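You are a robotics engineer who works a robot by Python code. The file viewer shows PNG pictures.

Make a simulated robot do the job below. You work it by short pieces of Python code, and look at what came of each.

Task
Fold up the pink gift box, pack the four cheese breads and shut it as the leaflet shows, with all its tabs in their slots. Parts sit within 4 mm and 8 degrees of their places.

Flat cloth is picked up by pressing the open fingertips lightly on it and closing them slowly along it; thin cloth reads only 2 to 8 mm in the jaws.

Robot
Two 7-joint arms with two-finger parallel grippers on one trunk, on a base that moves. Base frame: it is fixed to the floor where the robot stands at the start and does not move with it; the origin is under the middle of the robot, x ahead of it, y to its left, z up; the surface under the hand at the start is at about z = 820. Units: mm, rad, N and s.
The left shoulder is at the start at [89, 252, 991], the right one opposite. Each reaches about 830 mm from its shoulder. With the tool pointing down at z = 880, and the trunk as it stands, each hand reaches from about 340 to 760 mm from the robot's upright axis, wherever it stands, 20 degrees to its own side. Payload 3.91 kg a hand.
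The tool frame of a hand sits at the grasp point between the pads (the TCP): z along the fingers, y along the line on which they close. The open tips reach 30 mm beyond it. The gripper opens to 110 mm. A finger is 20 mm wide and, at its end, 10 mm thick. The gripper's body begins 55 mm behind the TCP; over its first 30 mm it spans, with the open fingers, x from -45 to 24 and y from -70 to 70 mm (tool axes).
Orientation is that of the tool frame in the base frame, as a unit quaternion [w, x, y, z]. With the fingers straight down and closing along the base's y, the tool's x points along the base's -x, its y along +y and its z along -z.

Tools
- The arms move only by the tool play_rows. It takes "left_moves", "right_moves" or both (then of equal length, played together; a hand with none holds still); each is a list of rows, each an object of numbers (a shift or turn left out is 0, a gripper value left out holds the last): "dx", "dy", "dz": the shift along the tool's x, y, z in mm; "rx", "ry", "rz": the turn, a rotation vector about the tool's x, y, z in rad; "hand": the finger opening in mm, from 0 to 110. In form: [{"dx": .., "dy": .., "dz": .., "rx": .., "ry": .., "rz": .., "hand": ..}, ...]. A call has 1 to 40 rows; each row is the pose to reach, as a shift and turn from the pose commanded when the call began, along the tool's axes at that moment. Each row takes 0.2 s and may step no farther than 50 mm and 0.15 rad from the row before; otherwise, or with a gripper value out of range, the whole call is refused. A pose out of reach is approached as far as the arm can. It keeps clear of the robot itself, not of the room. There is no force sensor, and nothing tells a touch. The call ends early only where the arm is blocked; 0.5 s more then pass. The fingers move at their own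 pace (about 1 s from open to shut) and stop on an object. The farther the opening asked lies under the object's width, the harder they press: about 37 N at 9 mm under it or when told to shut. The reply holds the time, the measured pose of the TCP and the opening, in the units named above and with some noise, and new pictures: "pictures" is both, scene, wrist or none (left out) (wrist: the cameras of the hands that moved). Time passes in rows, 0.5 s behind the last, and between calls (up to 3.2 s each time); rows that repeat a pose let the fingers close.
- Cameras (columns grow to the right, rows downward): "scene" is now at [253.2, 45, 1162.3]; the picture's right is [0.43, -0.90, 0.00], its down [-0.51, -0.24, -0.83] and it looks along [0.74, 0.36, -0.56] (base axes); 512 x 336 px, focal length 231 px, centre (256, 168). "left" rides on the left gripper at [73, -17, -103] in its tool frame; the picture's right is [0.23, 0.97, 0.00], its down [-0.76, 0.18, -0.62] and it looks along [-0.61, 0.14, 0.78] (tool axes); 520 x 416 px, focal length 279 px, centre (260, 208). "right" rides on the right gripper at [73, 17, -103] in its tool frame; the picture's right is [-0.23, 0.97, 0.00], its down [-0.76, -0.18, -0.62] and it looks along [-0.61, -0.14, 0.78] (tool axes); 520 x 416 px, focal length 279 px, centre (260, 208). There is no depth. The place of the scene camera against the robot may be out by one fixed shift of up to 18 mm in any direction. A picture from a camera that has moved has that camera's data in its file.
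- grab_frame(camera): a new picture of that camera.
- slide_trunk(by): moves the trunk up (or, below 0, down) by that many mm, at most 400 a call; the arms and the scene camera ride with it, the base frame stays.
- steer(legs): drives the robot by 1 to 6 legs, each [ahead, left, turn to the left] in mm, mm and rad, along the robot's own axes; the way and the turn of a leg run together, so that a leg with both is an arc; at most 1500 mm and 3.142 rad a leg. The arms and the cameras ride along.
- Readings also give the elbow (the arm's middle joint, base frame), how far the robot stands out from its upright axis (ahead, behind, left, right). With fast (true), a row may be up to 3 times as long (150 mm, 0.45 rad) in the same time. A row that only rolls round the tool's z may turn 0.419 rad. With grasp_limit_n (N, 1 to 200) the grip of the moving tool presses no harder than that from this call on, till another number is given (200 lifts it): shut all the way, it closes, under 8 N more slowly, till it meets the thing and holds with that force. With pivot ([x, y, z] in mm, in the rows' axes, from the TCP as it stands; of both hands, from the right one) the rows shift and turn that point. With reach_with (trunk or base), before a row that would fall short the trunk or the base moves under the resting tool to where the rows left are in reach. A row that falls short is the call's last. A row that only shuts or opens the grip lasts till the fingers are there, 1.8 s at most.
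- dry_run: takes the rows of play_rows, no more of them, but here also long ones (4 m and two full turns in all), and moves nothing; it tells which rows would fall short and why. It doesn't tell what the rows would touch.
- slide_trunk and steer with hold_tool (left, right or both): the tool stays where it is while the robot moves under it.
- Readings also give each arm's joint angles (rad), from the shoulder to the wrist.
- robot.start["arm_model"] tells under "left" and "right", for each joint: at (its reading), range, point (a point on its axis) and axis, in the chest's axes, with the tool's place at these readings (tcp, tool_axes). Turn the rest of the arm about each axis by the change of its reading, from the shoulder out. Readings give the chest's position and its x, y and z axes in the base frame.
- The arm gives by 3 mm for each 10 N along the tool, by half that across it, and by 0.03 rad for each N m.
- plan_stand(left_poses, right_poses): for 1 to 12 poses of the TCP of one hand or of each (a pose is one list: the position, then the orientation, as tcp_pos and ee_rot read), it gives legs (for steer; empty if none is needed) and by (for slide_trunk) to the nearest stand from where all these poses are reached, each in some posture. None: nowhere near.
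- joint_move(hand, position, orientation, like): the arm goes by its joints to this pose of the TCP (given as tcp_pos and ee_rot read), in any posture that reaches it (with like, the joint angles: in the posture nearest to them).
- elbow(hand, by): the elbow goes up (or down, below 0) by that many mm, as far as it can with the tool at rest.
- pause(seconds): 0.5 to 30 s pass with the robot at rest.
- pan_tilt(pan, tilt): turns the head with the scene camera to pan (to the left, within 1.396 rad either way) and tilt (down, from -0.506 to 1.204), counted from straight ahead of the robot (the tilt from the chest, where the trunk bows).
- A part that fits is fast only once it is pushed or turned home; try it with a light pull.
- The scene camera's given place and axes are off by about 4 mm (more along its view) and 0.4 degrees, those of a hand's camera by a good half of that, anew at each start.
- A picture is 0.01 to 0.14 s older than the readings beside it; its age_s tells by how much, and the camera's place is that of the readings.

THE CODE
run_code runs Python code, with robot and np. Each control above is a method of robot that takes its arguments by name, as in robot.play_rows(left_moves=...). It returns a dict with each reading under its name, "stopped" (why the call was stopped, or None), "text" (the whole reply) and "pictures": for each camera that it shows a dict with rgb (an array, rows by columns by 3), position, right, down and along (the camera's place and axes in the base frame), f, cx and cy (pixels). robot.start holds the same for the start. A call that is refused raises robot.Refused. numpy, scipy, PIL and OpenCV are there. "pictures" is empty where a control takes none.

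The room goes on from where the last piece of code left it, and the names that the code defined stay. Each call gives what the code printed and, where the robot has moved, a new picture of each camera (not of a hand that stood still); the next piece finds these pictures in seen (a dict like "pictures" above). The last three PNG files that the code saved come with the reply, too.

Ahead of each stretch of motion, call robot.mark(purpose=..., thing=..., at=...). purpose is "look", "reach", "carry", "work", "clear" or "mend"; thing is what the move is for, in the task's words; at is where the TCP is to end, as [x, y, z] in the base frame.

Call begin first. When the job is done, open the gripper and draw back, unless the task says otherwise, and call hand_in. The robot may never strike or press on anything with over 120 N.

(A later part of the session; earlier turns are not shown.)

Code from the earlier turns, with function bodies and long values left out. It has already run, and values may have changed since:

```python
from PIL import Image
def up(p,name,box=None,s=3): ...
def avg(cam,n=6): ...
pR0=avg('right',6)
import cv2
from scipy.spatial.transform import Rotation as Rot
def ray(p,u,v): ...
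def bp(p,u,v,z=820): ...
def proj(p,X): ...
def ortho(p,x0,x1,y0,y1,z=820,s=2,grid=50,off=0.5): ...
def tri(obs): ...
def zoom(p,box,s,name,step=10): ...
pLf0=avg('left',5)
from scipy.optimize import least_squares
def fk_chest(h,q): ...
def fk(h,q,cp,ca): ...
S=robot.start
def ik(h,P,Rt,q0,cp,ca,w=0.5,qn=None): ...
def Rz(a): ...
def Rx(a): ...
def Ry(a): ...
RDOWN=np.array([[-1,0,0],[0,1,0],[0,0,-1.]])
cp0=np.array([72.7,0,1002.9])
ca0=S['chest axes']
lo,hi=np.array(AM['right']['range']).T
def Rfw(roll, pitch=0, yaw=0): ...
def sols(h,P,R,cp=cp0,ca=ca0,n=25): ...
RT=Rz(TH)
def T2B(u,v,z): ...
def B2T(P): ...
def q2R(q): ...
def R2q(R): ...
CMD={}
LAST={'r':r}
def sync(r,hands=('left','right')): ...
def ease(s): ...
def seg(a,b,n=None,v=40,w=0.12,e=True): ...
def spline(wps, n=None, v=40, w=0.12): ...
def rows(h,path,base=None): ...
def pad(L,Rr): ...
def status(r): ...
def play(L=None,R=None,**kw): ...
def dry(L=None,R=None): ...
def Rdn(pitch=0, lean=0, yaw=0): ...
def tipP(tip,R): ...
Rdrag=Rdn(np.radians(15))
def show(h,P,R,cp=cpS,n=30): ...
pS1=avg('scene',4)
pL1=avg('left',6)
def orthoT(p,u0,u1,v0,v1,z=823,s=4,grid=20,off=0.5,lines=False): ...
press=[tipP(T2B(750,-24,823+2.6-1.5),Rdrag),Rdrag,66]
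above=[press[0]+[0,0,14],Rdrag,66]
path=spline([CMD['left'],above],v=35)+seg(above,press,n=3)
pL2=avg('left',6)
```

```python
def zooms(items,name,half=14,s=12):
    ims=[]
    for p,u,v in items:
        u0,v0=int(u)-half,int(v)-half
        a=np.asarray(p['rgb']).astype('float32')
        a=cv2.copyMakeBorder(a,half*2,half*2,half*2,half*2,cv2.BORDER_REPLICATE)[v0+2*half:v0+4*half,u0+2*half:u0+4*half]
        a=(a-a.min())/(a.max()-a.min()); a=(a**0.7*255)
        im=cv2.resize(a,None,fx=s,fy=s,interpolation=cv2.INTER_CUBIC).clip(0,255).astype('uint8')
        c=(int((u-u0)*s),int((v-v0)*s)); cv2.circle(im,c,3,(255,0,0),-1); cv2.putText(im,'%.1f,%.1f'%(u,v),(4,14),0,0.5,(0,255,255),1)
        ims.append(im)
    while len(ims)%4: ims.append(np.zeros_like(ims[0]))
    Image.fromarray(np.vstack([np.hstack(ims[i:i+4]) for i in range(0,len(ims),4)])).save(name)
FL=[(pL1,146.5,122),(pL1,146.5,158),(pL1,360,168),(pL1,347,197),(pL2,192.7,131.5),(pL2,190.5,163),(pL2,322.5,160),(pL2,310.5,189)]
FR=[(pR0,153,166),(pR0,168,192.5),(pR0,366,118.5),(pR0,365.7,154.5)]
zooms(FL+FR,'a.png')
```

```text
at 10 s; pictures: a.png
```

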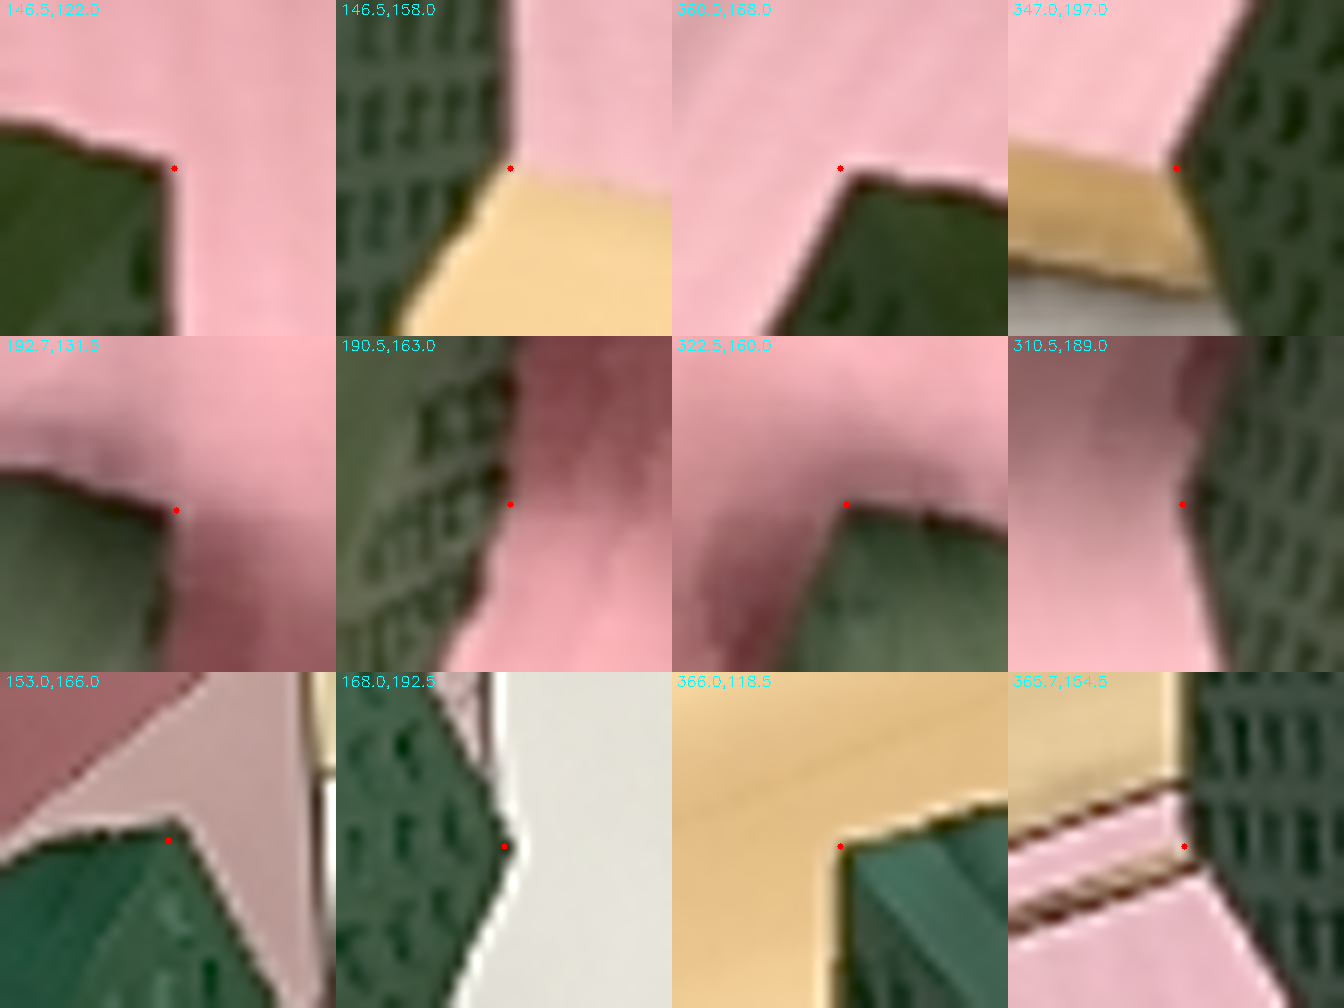

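```python
def camR(p): return np.array([p['right'],p['down'],p['along']],float).T
MOUNT={}
for h in('left','right'):
    p=S['pictures'][h]; Rt=q2R(S[h+'_ee_rot']); MOUNT[h]=(Rt.T@(np.array(p['position'])-S[h+'_tcp_pos']),Rt.T@camR(p)); print(MOUNT[h][0].round(2),MOUNT[h][1].round(3).T.tolist())
def corr(p,c):
    R=camR(p); q=dict(p); q['position']=np.array(p['position'])+R@c[:3]; R2=R@Rot.from_rotvec(c[3:6]).as_matrix()
    q['right'],q['down'],q['along']=R2.T; return q
def toolcam(h): 
    P,R=MOUNT[h]; return dict(position=P,right=R[:,0],down=R[:,1],along=R[:,2],f=278.9,cx=260,cy=208)
def o2px(p,c,r,u1,v1,s=5,z=823): return proj(p,T2B(u1-r/s,v1-c/s,z))
f1=[(655,789),(685,789),(1156,789),(1186,789),(713,978),(847,978),(995,978),(1130,978),(575,1012),(575,958),(485,796),(1019,774),(1041,807),(851,474),(674,290),(1317,570),(880,192),(117,958),(1728,956),(1268,1012),(1262,436),(580,436)]
f2=[(416,794),(446,794),(916,794),(946,794),(473,985),(607,985),(754,985),(889,985),(336,1019),(336,965),(245,801),(779,781),(801,813),(611,481),(435,299),(1077,577),(641,205)]
fR={2:(1153,806),3:(1183,806),7:(1127,993),8:(580,1029),9:(580,976),17:(128,976),18:(1719,974),19:(1264,1029),20:(1258,456)}
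obs=[('left',pL1,i,o2px(pL1,*x,880,160)) for i,x in enumerate(f1)]+[('left',pL2,i,o2px(pL2,*x,880,110)) for i,x in enumerate(f2)]+[('right',pR0,i,o2px(pR0,*x,880,160)) for i,x in fR.items()]
fing=[('left',(1,-55.05),(146.5,121.7)),('left',(-1,-55.05),(146.7,157.2)),('left',(1,55.05),(361,168.3)),('left',(-1,55.05),(346.5,196.3)),
      ('left',(1,-33),(192.7,131.5)),('left',(-1,-33),(190.6,162.5)),('left',(1,33),(322.5,160)),('left',(-1,33),(310.5,188.7)),
      ('right',(1,-54.9),(153.7,164.3)),('right',(-1,-54.9),(169,192.7)),('right',(1,54.9),(365.8,118.5)),('right',(-1,54.9),(365.7,154.5))]
N=len(f1)
x0=np.r_[np.zeros(12),823,10,30,0,np.array([bp(pL1,*o[3],823)[:2] for o in obs[:N]]).ravel()]
def res(x):
    C={'left':x[:6],'right':x[6:12]}; z,w,zt,dg=x[12:16]; X=x[16:].reshape(-1,2); out=[]
    for h,p,i,uv in obs: out+=list((proj(corr(p,C[h]),[*X[i],z])-uv)/0.4)
    for h,(sx,y),uv in fing: out+=list((proj(corr(toolcam(h),C[h]),[sx*w,y+np.sign(y)*dg,zt])-uv)/0.4)
    for h in C: out+=list(C[h][:3]/2)+list(C[h][3:]/0.004)
    out+=[(w-10)/0.7,(zt-30)/0.5,dg/1.5]
    return np.array(out)
s=least_squares(res,x0,x_scale='jac'); x=s.x; cov=np.linalg.inv(s.jac.T@s.jac); sd=np.sqrt(np.diag(cov))
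print(x[:16].round(4)); print(sd[:16].round(4)); print(np.sqrt(np.mean(s.fun**2)))
CAL={'left':x[:6],'right':x[6:12]}
print(B2T(np.c_[x[16:].reshape(-1,2),np.full(N,x[12])]).round(1)[:,:2].tolist())
```

```text
[  74.64  -16.85 -102.35] [[0.227, 0.974, -0.001], [-0.76, 0.177, -0.625], [-0.608, 0.142, 0.781]]
[  74.17   15.45 -101.4 ] [[-0.23, 0.973, -0.0], [-0.761, -0.18, -0.623], [-0.607, -0.143, 0.782]]
[ 3.55160e+00  2.72390e+00  4.00940e+00  1.00000e-02 -1.11000e-02
 -4.80000e-03  3.54210e+00  3.00550e+00  1.38590e+00 -2.10000e-03
 -3.80000e-03 -2.40000e-03  8.22047e+02  9.50630e+00  3.00175e+01
  7.78100e-01]
[1.505e-01 3.260e-01 7.872e-01 7.000e-04 8.000e-04 1.300e-03 2.439e-01
 4.283e-01 7.147e-01 1.300e-03 1.100e-03 1.300e-03 7.692e-01 8.060e-02
 4.742e-01 2.440e-01]
0.9275922452701117
[[724.2, 29.0], [724.2, 23.1], [724.4, -70.6], [724.4, -76.7], [686.4, 18.1], [686.3, -8.5], [686.3, -37.9], [686.2, -65.1], [679.7, 45.2], [690.4, 45.1], [722.7, 62.6], [727.0, -43.2], [720.6, -47.5], [786.2, -10.2], [821.8, 24.3], [767.8, -103.3], [840.9, -16.4], [690.1, 135.4], [690.9, -185.4], [679.7, -92.7], [794.5, -91.9], [793.4, 43.5]]
at 10 s; pictures: none, as the robot has not moved
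```

```python
def cav(h,n=5): return corr(avg(h,n),CAL[h])
pc=corr(pLf0,CAL['left'])
for xy in ((396,431),(446,160)):
    uv=proj(pLf0,[*xy,820]); print(B2T(bp(pc,*uv,820)).round(1))
robot.mark(purpose="carry",thing="pink gift box blank",at=[float(x) for x in press[0]+T2B(-242,54,-2)])
d0=[press[0]+[0,0,-2],Rdrag,66]
dvec=T2B(-242,54,0)
d1=[d0[0]+dvec*0.18,Rdrag,66]
r=play(L=seg(CMD['left'],d0,n=1)+[d0]+seg(d0,d1,n=4))
```

```text
[468.9 351.1 820. ]
[468.2  74.4 820. ]
t 11.9 stopped None
  left T [698.  -14.6 855.2] err [-0.7 -0.4  4.1] [-0.001 -0.01   0.001] open 66.0 q [2.25, 0.28, -1.5, 1.13, 1.34, -1.52, 1.03]
  right T [ 534.6 -130.6 1054.7] err [-0.4 -0.   0.1] [-0.    -0.002  0.002] open 109.8 q [2.53, 0.13, -1.26, 1.16, -1.39, 2.01, -2.02]
["left joints allow a turn about the tool's z of: [4.014, -1.92]"]
at 12 s; pictures: scene, left
```

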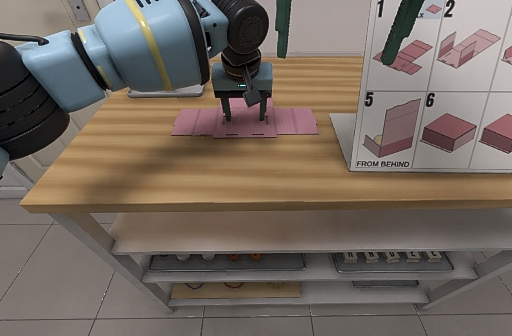

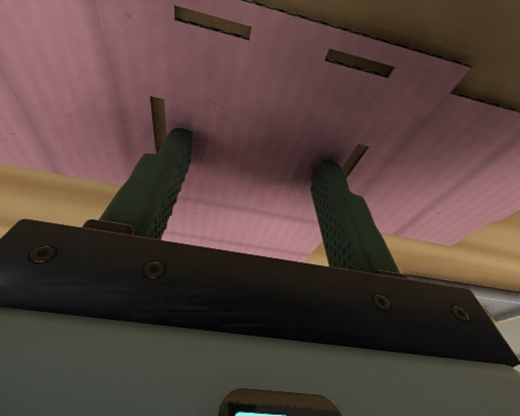

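```python
pL3=cav('left')
Image.fromarray(orthoT(pL3,615,835,-150,120,s=5,z=822)).save('a.png')
Image.fromarray(orthoT(corr(pL2,CAL['left']),660,880,-160,110,s=5,z=822)).save('b.png')
print(B2T(pL3['position']),B2T(corr(pL2,CAL['left'])['position']))
print(LAST['r']['text'])
```

```text
[603.75231305 -28.147626   934.09548097] [647.93083145 -36.63411062 933.77169534]
t: 11.9
left_tcp_pos: [689.0, 112.8, 855.2]
left_ee_rot: [0.135, -0.091, 0.987, 0.012]
left_opening: 66.0
left_joint angles: [2.248, 0.278, -1.501, 1.131, 1.344, -1.524, 1.033]
left_elbow: [418.5, 311.0, 1008.6]
right_tcp_pos: [549.5, -31.0, 1054.7]
right_ee_rot: [0.001, -0.001, 1.0, 0.0]
right_opening: 109.8
right_joint angles: [2.532, 0.131, -1.265, 1.155, -1.391, 2.012, -2.025]
right_elbow: [404.2, -265.7, 1107.6]
left joints allow a turn about the tool's z of: [4.014, -1.92]
trunk travel left (down, up): [-250.0, 264.0]
robot x, y, heading: [0.8, 1.4, 0.002]
stands out: [720.0, 321.0, 385.0, 343.0]
chest position: [73.3, -0.3, 1004.0]
chest axes: [[0.8072, 0.0, -0.5903], [0.0, 1.0, 0.0001], [0.5903, -0.0001, 0.8072]]
head pan, tilt: [0.178, 0.799]
at 12 s; pictures: a.png, b.png
```

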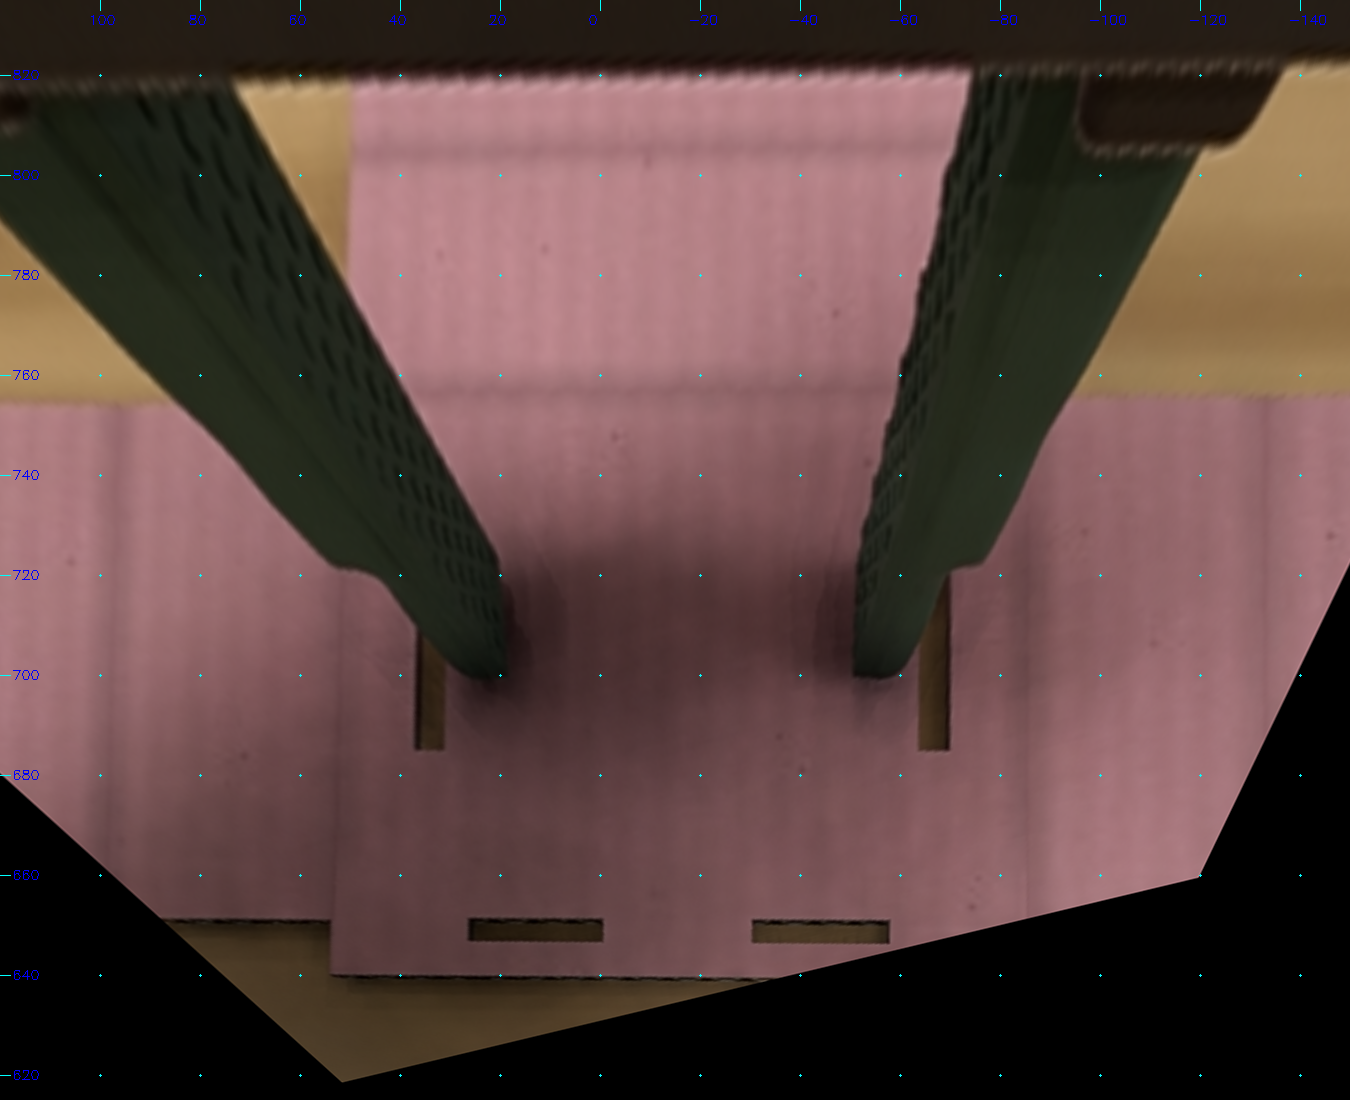

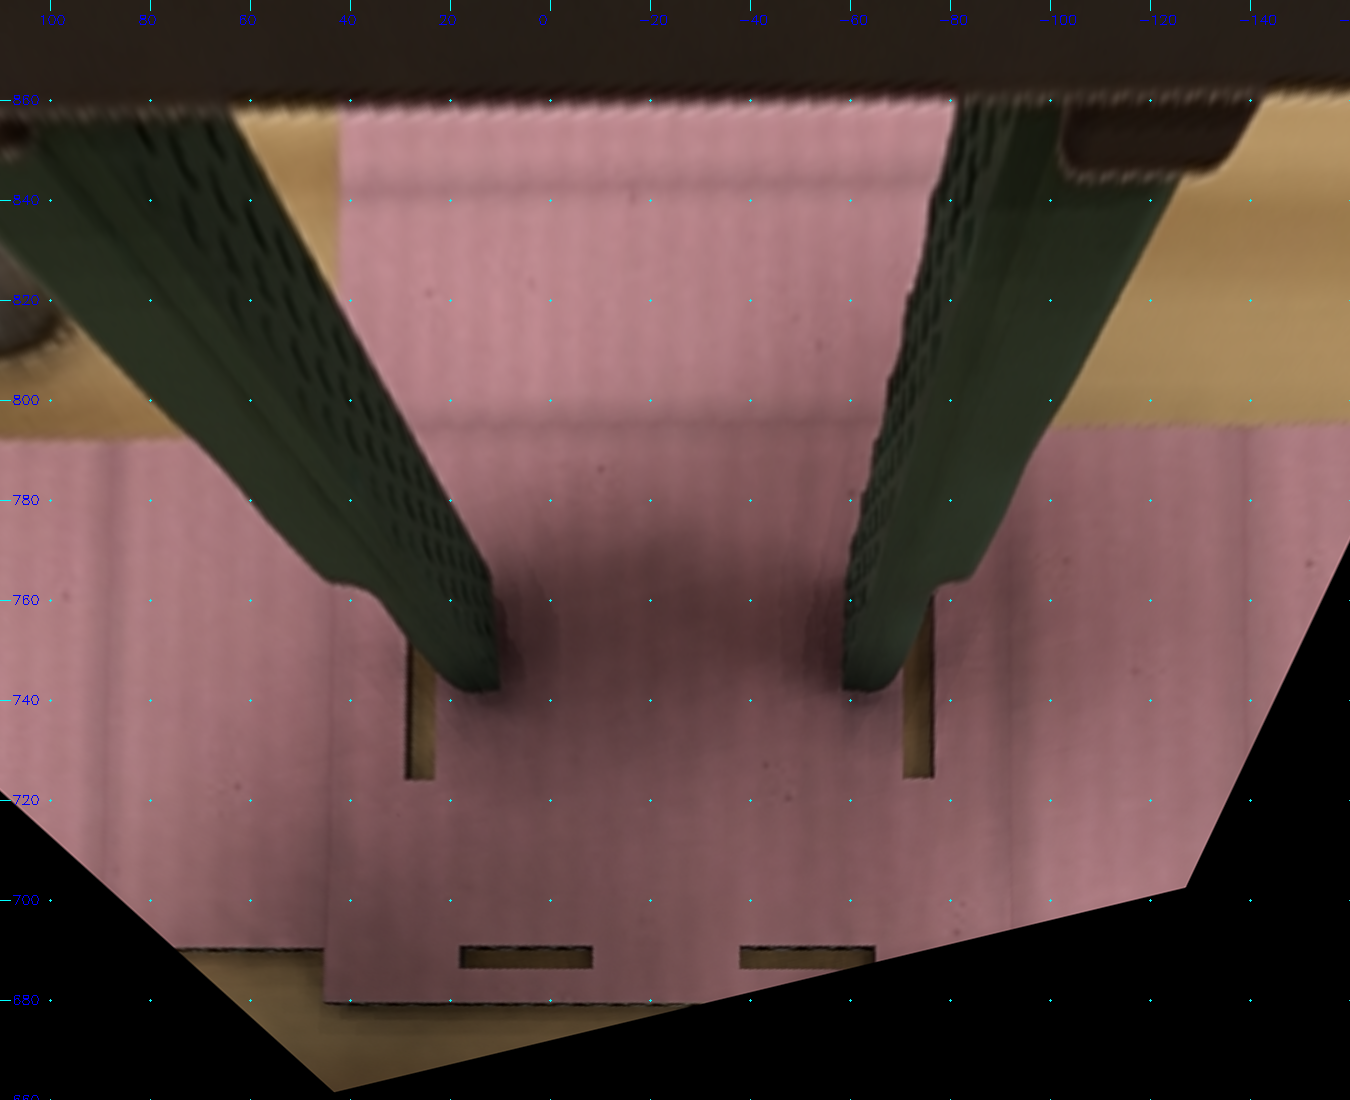

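```python
d2=[CMD['left'][0]+T2B(-203,43,0.8),Rdrag,66]
pa=seg(CMD['left'],d2,v=22)
r=dry(L=pa)
r=play(L=pa)
pL4=avg('left')
Image.fromarray(orthoT(corr(pL4,CAL['left']),410,630,-105,165,s=5,z=822)).save('a.png')
```

```text
every row is in reach
t 14.8 stopped None
  left T [495.8  30.  854.1] err [0.1 1.2 2.2] [ 0.002 -0.002 -0.001] open 66.0 q [2.26, 0.59, -1.48, 2.08, 1.41, -1.68, 1.66]
  right T [ 535.  -130.8 1054.6] err [-0.  -0.2  0. ] [0.    0.    0.002] open 109.8 q [2.54, 0.13, -1.26, 1.15, -1.39, 2.01, -2.03]
["left joints allow a turn about the tool's z of: [4.538, -1.396]"]
at 15 s; pictures: scene, left, a.png
```

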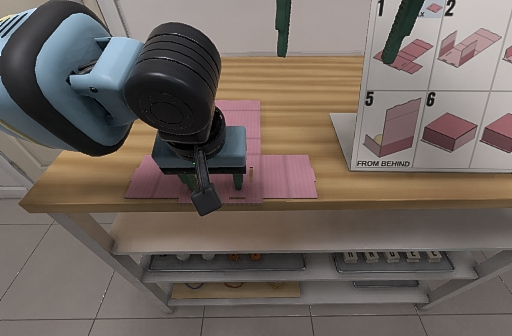

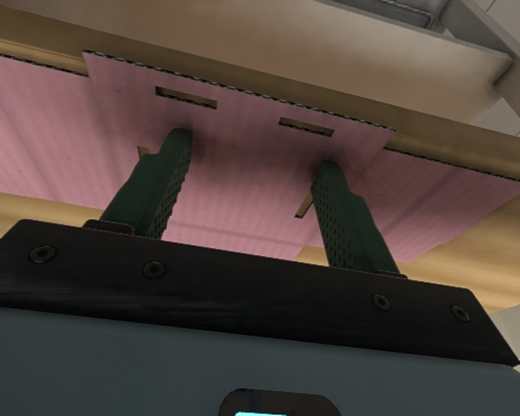

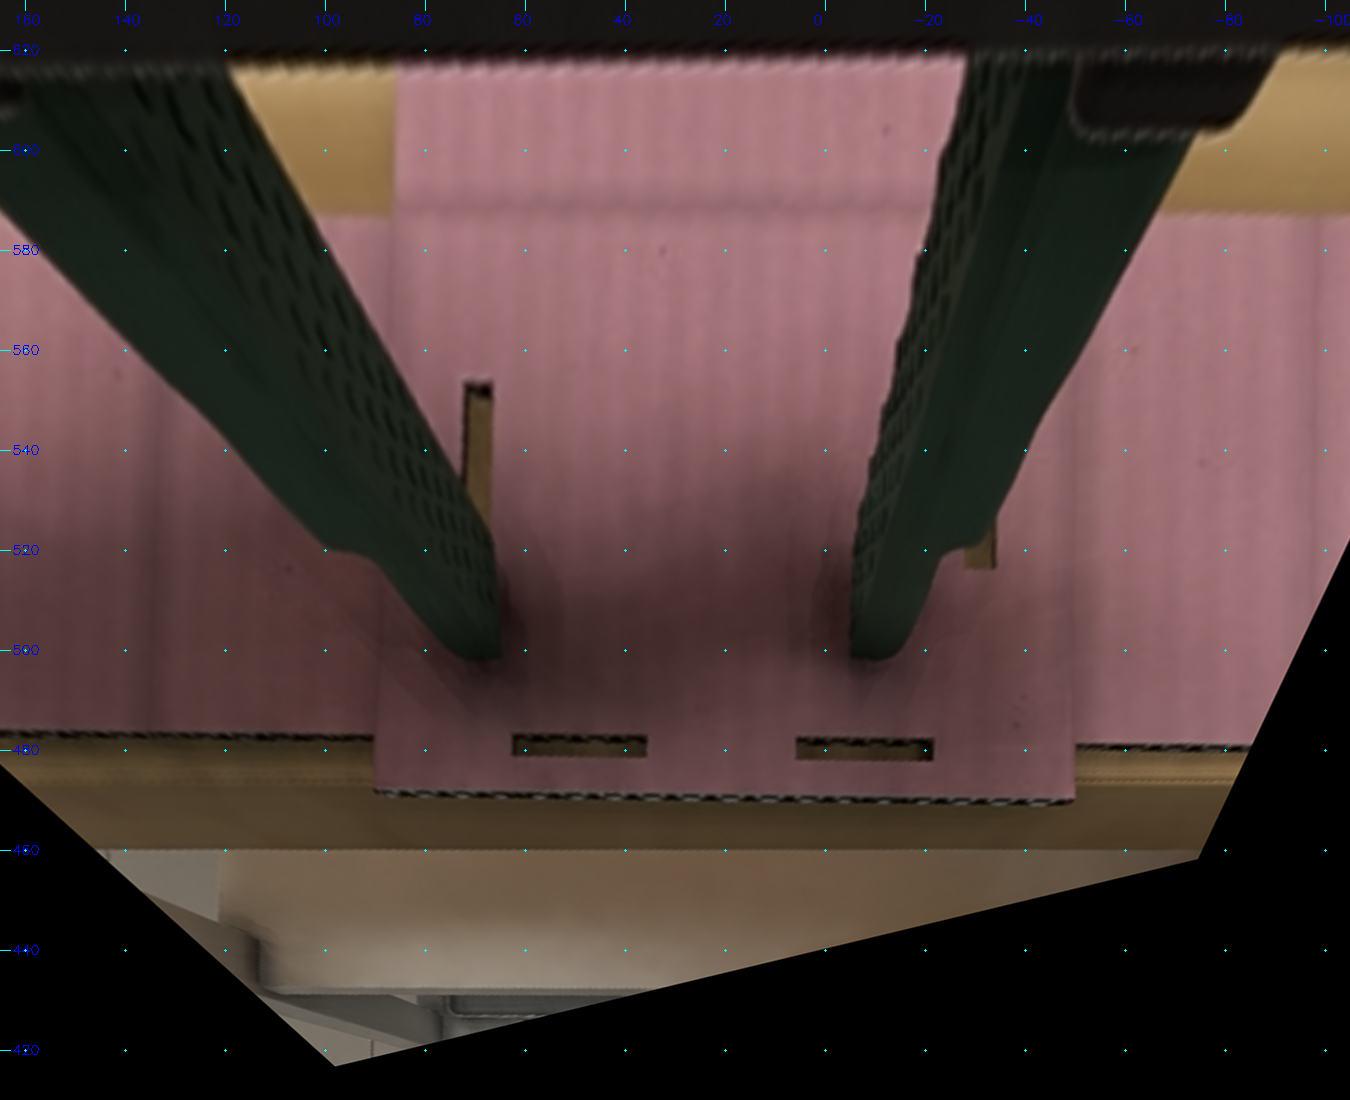

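```python
c0=CMD['left'][0]
robot.mark(purpose="mend",thing="pink gift box blank",at=[float(x) for x in c0+T2B(20,-8,0)])
Rd2=Rz(-0.012)@Rdrag
a1=[c0+T2B(3,0,9),Rdrag,66]; a2=[c0+T2B(50,-9,9),Rd2,66]; a3=[c0+T2B(52,-9,-1),Rd2,66]
a4=[c0+T2B(19,-8,-1),Rdrag,66]
pa=spline([CMD['left'],a1,a2,a3],n=6)+[a3]+seg(a3,a4,n=6)
r=play(L=pa)
pL5=avg('left')
Image.fromarray(orthoT(corr(pL5,CAL['left']),410,630,-105,165,s=5,z=822)).save('a.png')
```

```text
t 17.7 stopped None
  left T [515.6  21.1 854.2] err [0.9 0.4 3.3] [-0.001 -0.01   0.001] open 66.0 q [2.25, 0.57, -1.48, 2.01, 1.39, -1.67, 1.6]
  right T [ 535.  -130.6 1054.6] err [-0.1  0.   0. ] [0.    0.    0.002] open 109.8 q [2.53, 0.13, -1.26, 1.15, -1.39, 2.01, -2.03]
["left joints allow a turn about the tool's z of: [4.538, -1.396]"]
at 18 s; pictures: scene, left, a.png
```

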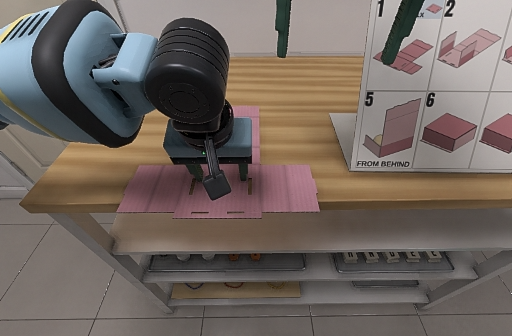

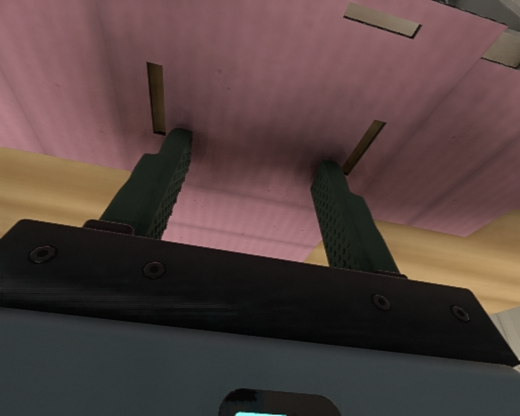

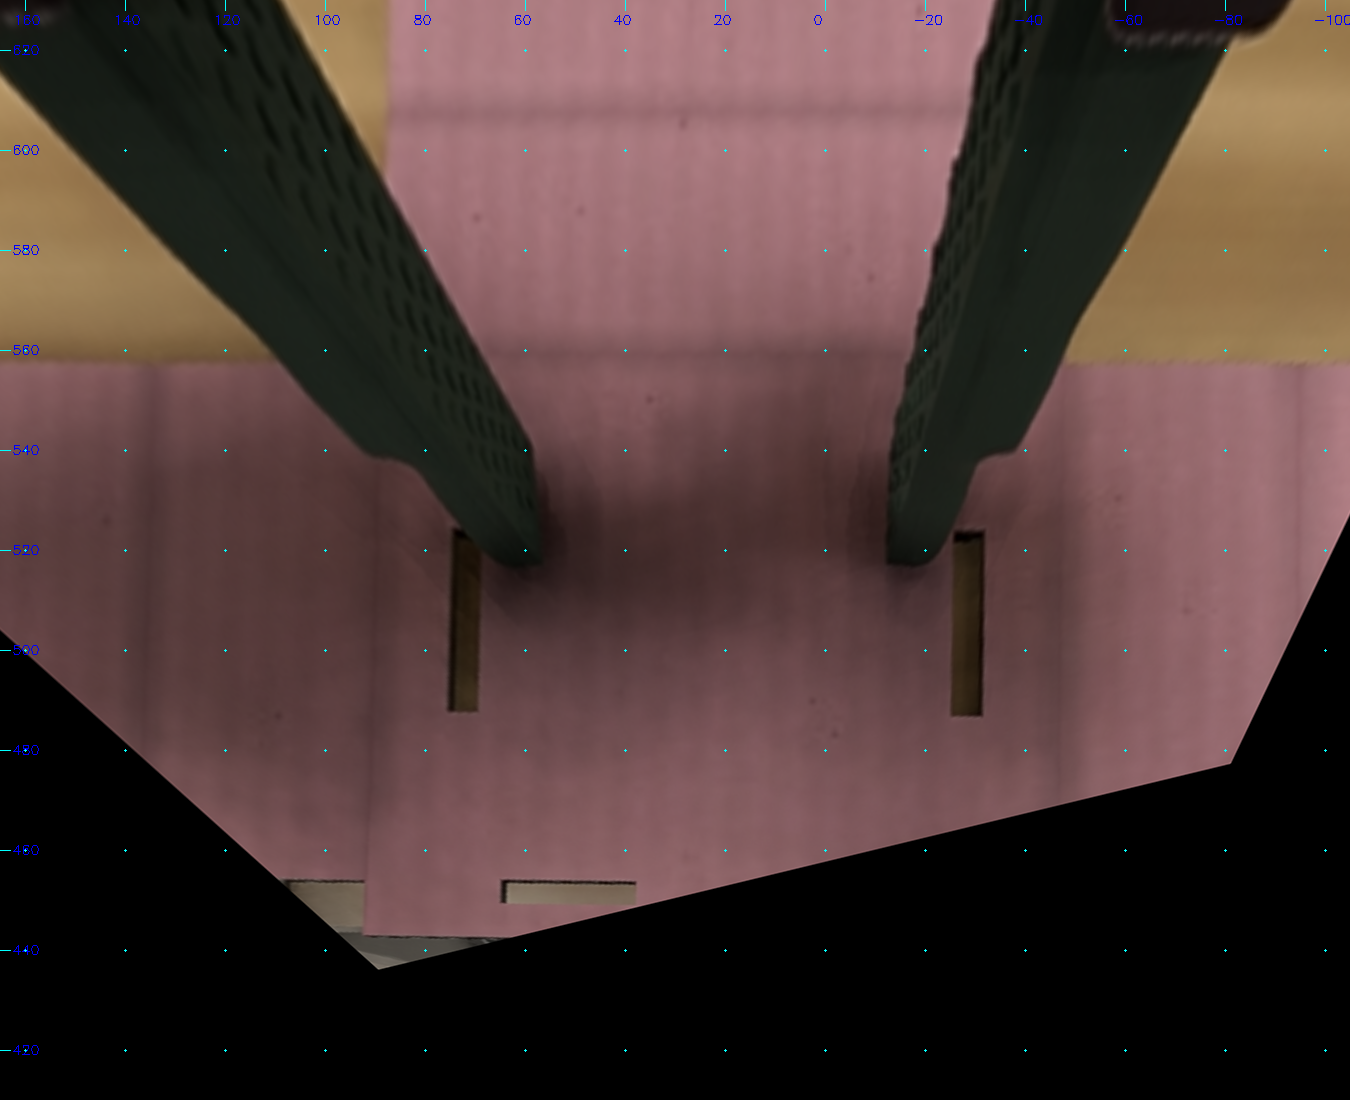

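```python
def margin(q): return np.minimum(q-lo,hi-q)
def best(h,P,R,q0,cp=cp0):
    # posture with the most room to the limits, near q0
    def f(q):
        p,Rr,_=fk(h,q,cp,ca0)
        return np.r_[p-P,200*Rot.from_matrix(Rr@R.T).as_rotvec(),0.15*(q-q0),0.6*np.maximum(0,0.5-margin(q))/0.5]
    s=least_squares(f,np.clip(q0,lo+0.03,hi-0.03),bounds=(lo+0.01,hi-0.01)); return s.x,np.linalg.norm(s.fun[:6])
for su,sv in((-50,20),(-80,20),(-60,0)):
    print('stand',su,sv)
    qA=np.array([0.7,0.1,-0.7,2.2,2.3,0.9,0.55])
    for nm,v,z,ro in(('Rflat',-67,821,90),('Rup',-43,841,-15),('Lflat',110,821,-90),('Lup',86,841,15)):
        for back in (0,35):
            q0=qA.copy(); q0[6]+=0
            q,e=best('right',np.array([439.5-su-back,v-sv,z]),Rfw(np.radians(ro)),q0)
            print('  A',nm,back,q.round(2),round(e,1),fk('right',q,cp0,ca0)[2][3].round(0))
    qB=np.array([2.3,0.2,-1.5,1.3,1.4,-1.7,1.1])
    for nm,v,z in(('R',-90,940),('R2',-40,855),('L',130,940)):
        q,e=best('left',np.array([505-su,v-sv,z]),RDOWN,qB); print('  B',nm,q.round(2),round(e,1))
```

```text
stand -50 20
  A Rflat 0 [ 0.6   0.07 -0.68  2.3   2.23  0.93  2.27] 0.0 [ 101. -257.  657.]
  A Rflat 35 [ 0.49  0.07 -0.73  2.38  2.15  0.92  2.27] 0.0 [  65. -257.  658.]
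  A Rup 0 [ 0.74  0.09 -0.81  2.29  2.21  1.1   0.48] 0.0 [ 145. -261.  662.]
  A Rup 35 [ 0.65  0.09 -0.86  2.37  2.13  1.11  0.47] 0.0 [ 114. -261.  658.]
  A Lflat 0 [ 1.2  -0.07 -1.31  1.84  2.17  1.54 -0.42] 0.0 [ 274. -200.  718.]
  A Lflat 35 [ 1.09 -0.09 -1.32  1.9   2.07  1.55 -0.49] 0.0 [ 242. -193.  700.]
  A Lup 0 [ 1.17 -0.03 -1.25  1.95  2.18  1.52  1.32] 0.0 [ 268. -212.  712.]
  A Lup 35 [ 1.07 -0.06 -1.27  2.01  2.08  1.53  1.25] 0.0 [ 238. -205.  696.]
  B R [ 2.55 -0.23 -1.68  0.87  1.94 -1.65  1.09] 0.0
  B R2 [ 2.39 -0.02 -1.68  1.19  1.79 -1.54  1.2 ] 0.0
  B L [ 2.57  0.43 -1.68  1.51  1.9  -1.63  1.07] 0.0
stand -80 20
  A Rflat 0 [ 0.68  0.07 -0.65  2.22  2.28  0.92  2.28] 0.0 [ 129. -257.  659.]
  A Rflat 35 [ 0.58  0.07 -0.69  2.31  2.22  0.93  2.27] 0.0 [  96. -257.  657.]
  A Rup 0 [ 0.81  0.09 -0.78  2.21  2.27  1.09  0.5 ] 0.0 [ 170. -262.  667.]
  A Rup 35 [ 0.73  0.09 -0.82  2.3   2.2   1.11  0.48] 0.0 [ 141. -261.  661.]
  A Lflat 0 [ 1.3  -0.05 -1.32  1.77  2.26  1.54 -0.36] 0.0 [ 299. -205.  736.]
  A Lflat 35 [ 1.19 -0.07 -1.31  1.85  2.16  1.54 -0.43] 0.0 [ 269. -199.  715.]
  A Lup 0 [ 1.26 -0.01 -1.25  1.88  2.26  1.51  1.38] 0.0 [ 293. -219.  728.]
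  A Lup 35 [ 1.16 -0.04 -1.25  1.96  2.17  1.52  1.31] 0.0 [ 264. -211.  709.]
  B R [ 2.53 -0.33 -1.72  0.59  1.96 -1.68  0.92] 0.0
  B R2 [ 2.38 -0.08 -1.7   1.02  1.79 -1.55  1.08] 0.0
  B L [ 2.57  0.38 -1.72  1.37  1.9  -1.63  0.97] 0.0
stand -60 0
  A Rflat 0 [ 0.68  0.07 -0.75  2.24  2.2   0.99  2.33] 0.0 [ 126. -255.  659.]
  A Rflat 35 [ 0.58  0.07 -0.79  2.32  2.12  0.99  2.32] 0.0 [  93. -255.  657.]
  A Rup 0 [ 0.83  0.09 -0.88  2.22  2.2   1.17  0.54] 0.0 [ 172. -258.  668.]
  A Rup 35 [ 0.74  0.09 -0.93  2.3   2.12  1.18  0.52] 0.0 [ 144. -258.  662.]
  A Lflat 0 [ 1.26 -0.12 -1.33  1.75  2.21  1.55 -0.38] 0.0 [ 285. -184.  730.]
  A Lflat 35 [ 1.14 -0.14 -1.33  1.82  2.1   1.55 -0.45] 0.0 [ 254. -177.  710.]
  A Lup 0 [ 1.23 -0.08 -1.27  1.86  2.21  1.53  1.36] 0.0 [ 280. -198.  723.]
  A Lup 35 [ 1.12 -0.1  -1.28  1.93  2.11  1.54  1.29] 0.0 [ 250. -190.  705.]
  B R [ 2.55 -0.17 -1.69  0.9   1.94 -1.65  1.07] 0.0
  B R2 [ 2.39  0.03 -1.69  1.21  1.79 -1.53  1.17] 0.0
  B L [ 2.57  0.47 -1.7   1.49  1.89 -1.64  1.02] 0.0
at 18 s; pictures: none, as the robot has not moved
```

```python
wait=[np.array([575,130,975.]),RDOWN.copy(),56]
robot.mark(purpose="clear",thing="pink gift box blank",at=[575,130,975])
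pa=spline([CMD['left'],[CMD['left'][0]+[2,0,22],Rdrag,66],wait],v=40)
r=play(L=pa)
robot.mark(purpose="reach",thing="right side wall of the box",at=[float(x) for x in T2B(439.5,-67,821)])
r0=r
r=robot.steer(legs=[[-57,8.5,0.181]])
print(r['text'])
```

```text
t 19.2 stopped None
  left T [590.3  24.8 974.9] err [ 1.2  1.8 -0.1] [ 0.001  0.006 -0.004] open 56.4 q [2.49, 0.43, -1.48, 1.38, 1.8, -1.82, 0.99]
  right T [ 534.7 -130.5 1054.9] err [-0.4  0.1  0.3] [-0.    -0.002  0.002] open 109.8 q [2.53, 0.13, -1.26, 1.16, -1.39, 2.01, -2.02]
["left joints allow a turn about the tool's z of: [4.014, -2.094]"]
t: 20.6
left_tcp_pos: [483.5, 236.4, 975.9]
left_ee_rot: [-0.001, -0.089, 0.996, 0.0]
left_opening: 56.4
left_joint angles: [2.489, 0.431, -1.485, 1.386, 1.798, -1.819, 0.993]
left_elbow: [257.9, 431.4, 1082.3]
right_tcp_pos: [486.5, 70.8, 1055.3]
right_ee_rot: [0.0, -0.091, 0.996, 0.0]
right_opening: 109.8
right_joint angles: [2.531, 0.131, -1.265, 1.155, -1.391, 2.011, -2.025]
right_elbow: [385.6, -187.8, 1107.8]
trunk travel left (down, up): [-251.0, 263.0]
robot x, y, heading: [-58.0, 5.3, 0.183]
stands out: [627.0, 321.0, 434.0, 343.0]
chest position: [12.6, 17.5, 1004.1]
chest axes: [[0.7943, 0.1454, -0.5899], [-0.1801, 0.9836, -0.0001], [0.5802, 0.1063, 0.8075]]
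head pan, tilt: [0.178, 0.799]
at 21 s; pictures: scene, right, left
```

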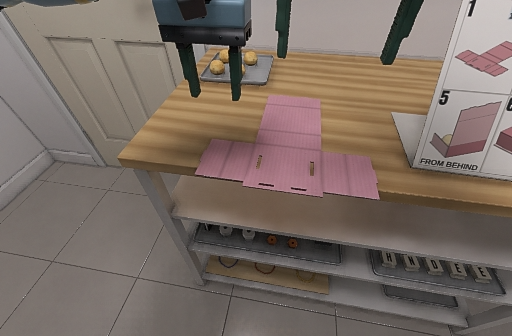

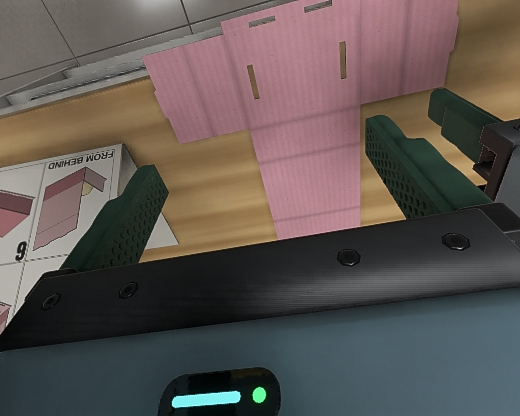

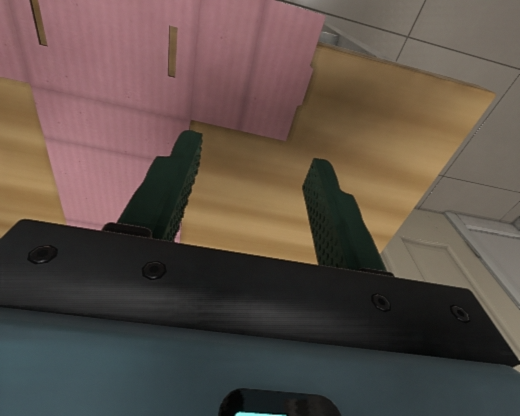

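```python
rs=r; sync(r); CMD['left'][2]=56
pR1=avg('right',6); pL6=avg('left',6); pS2=avg('scene',6)
Image.fromarray(orthoT(corr(pR1,CAL['right']),420,800,-160,200,s=4,z=822)).save('a.png')
Image.fromarray(orthoT(corr(pL6,CAL['left']),420,800,-160,200,s=4,z=822)).save('b.png')
Image.fromarray(orthoT(pS2,420,800,-160,200,s=4,z=822)).save('c.png')
```

```text
at 21 s; pictures: a.png, b.png, c.png
```

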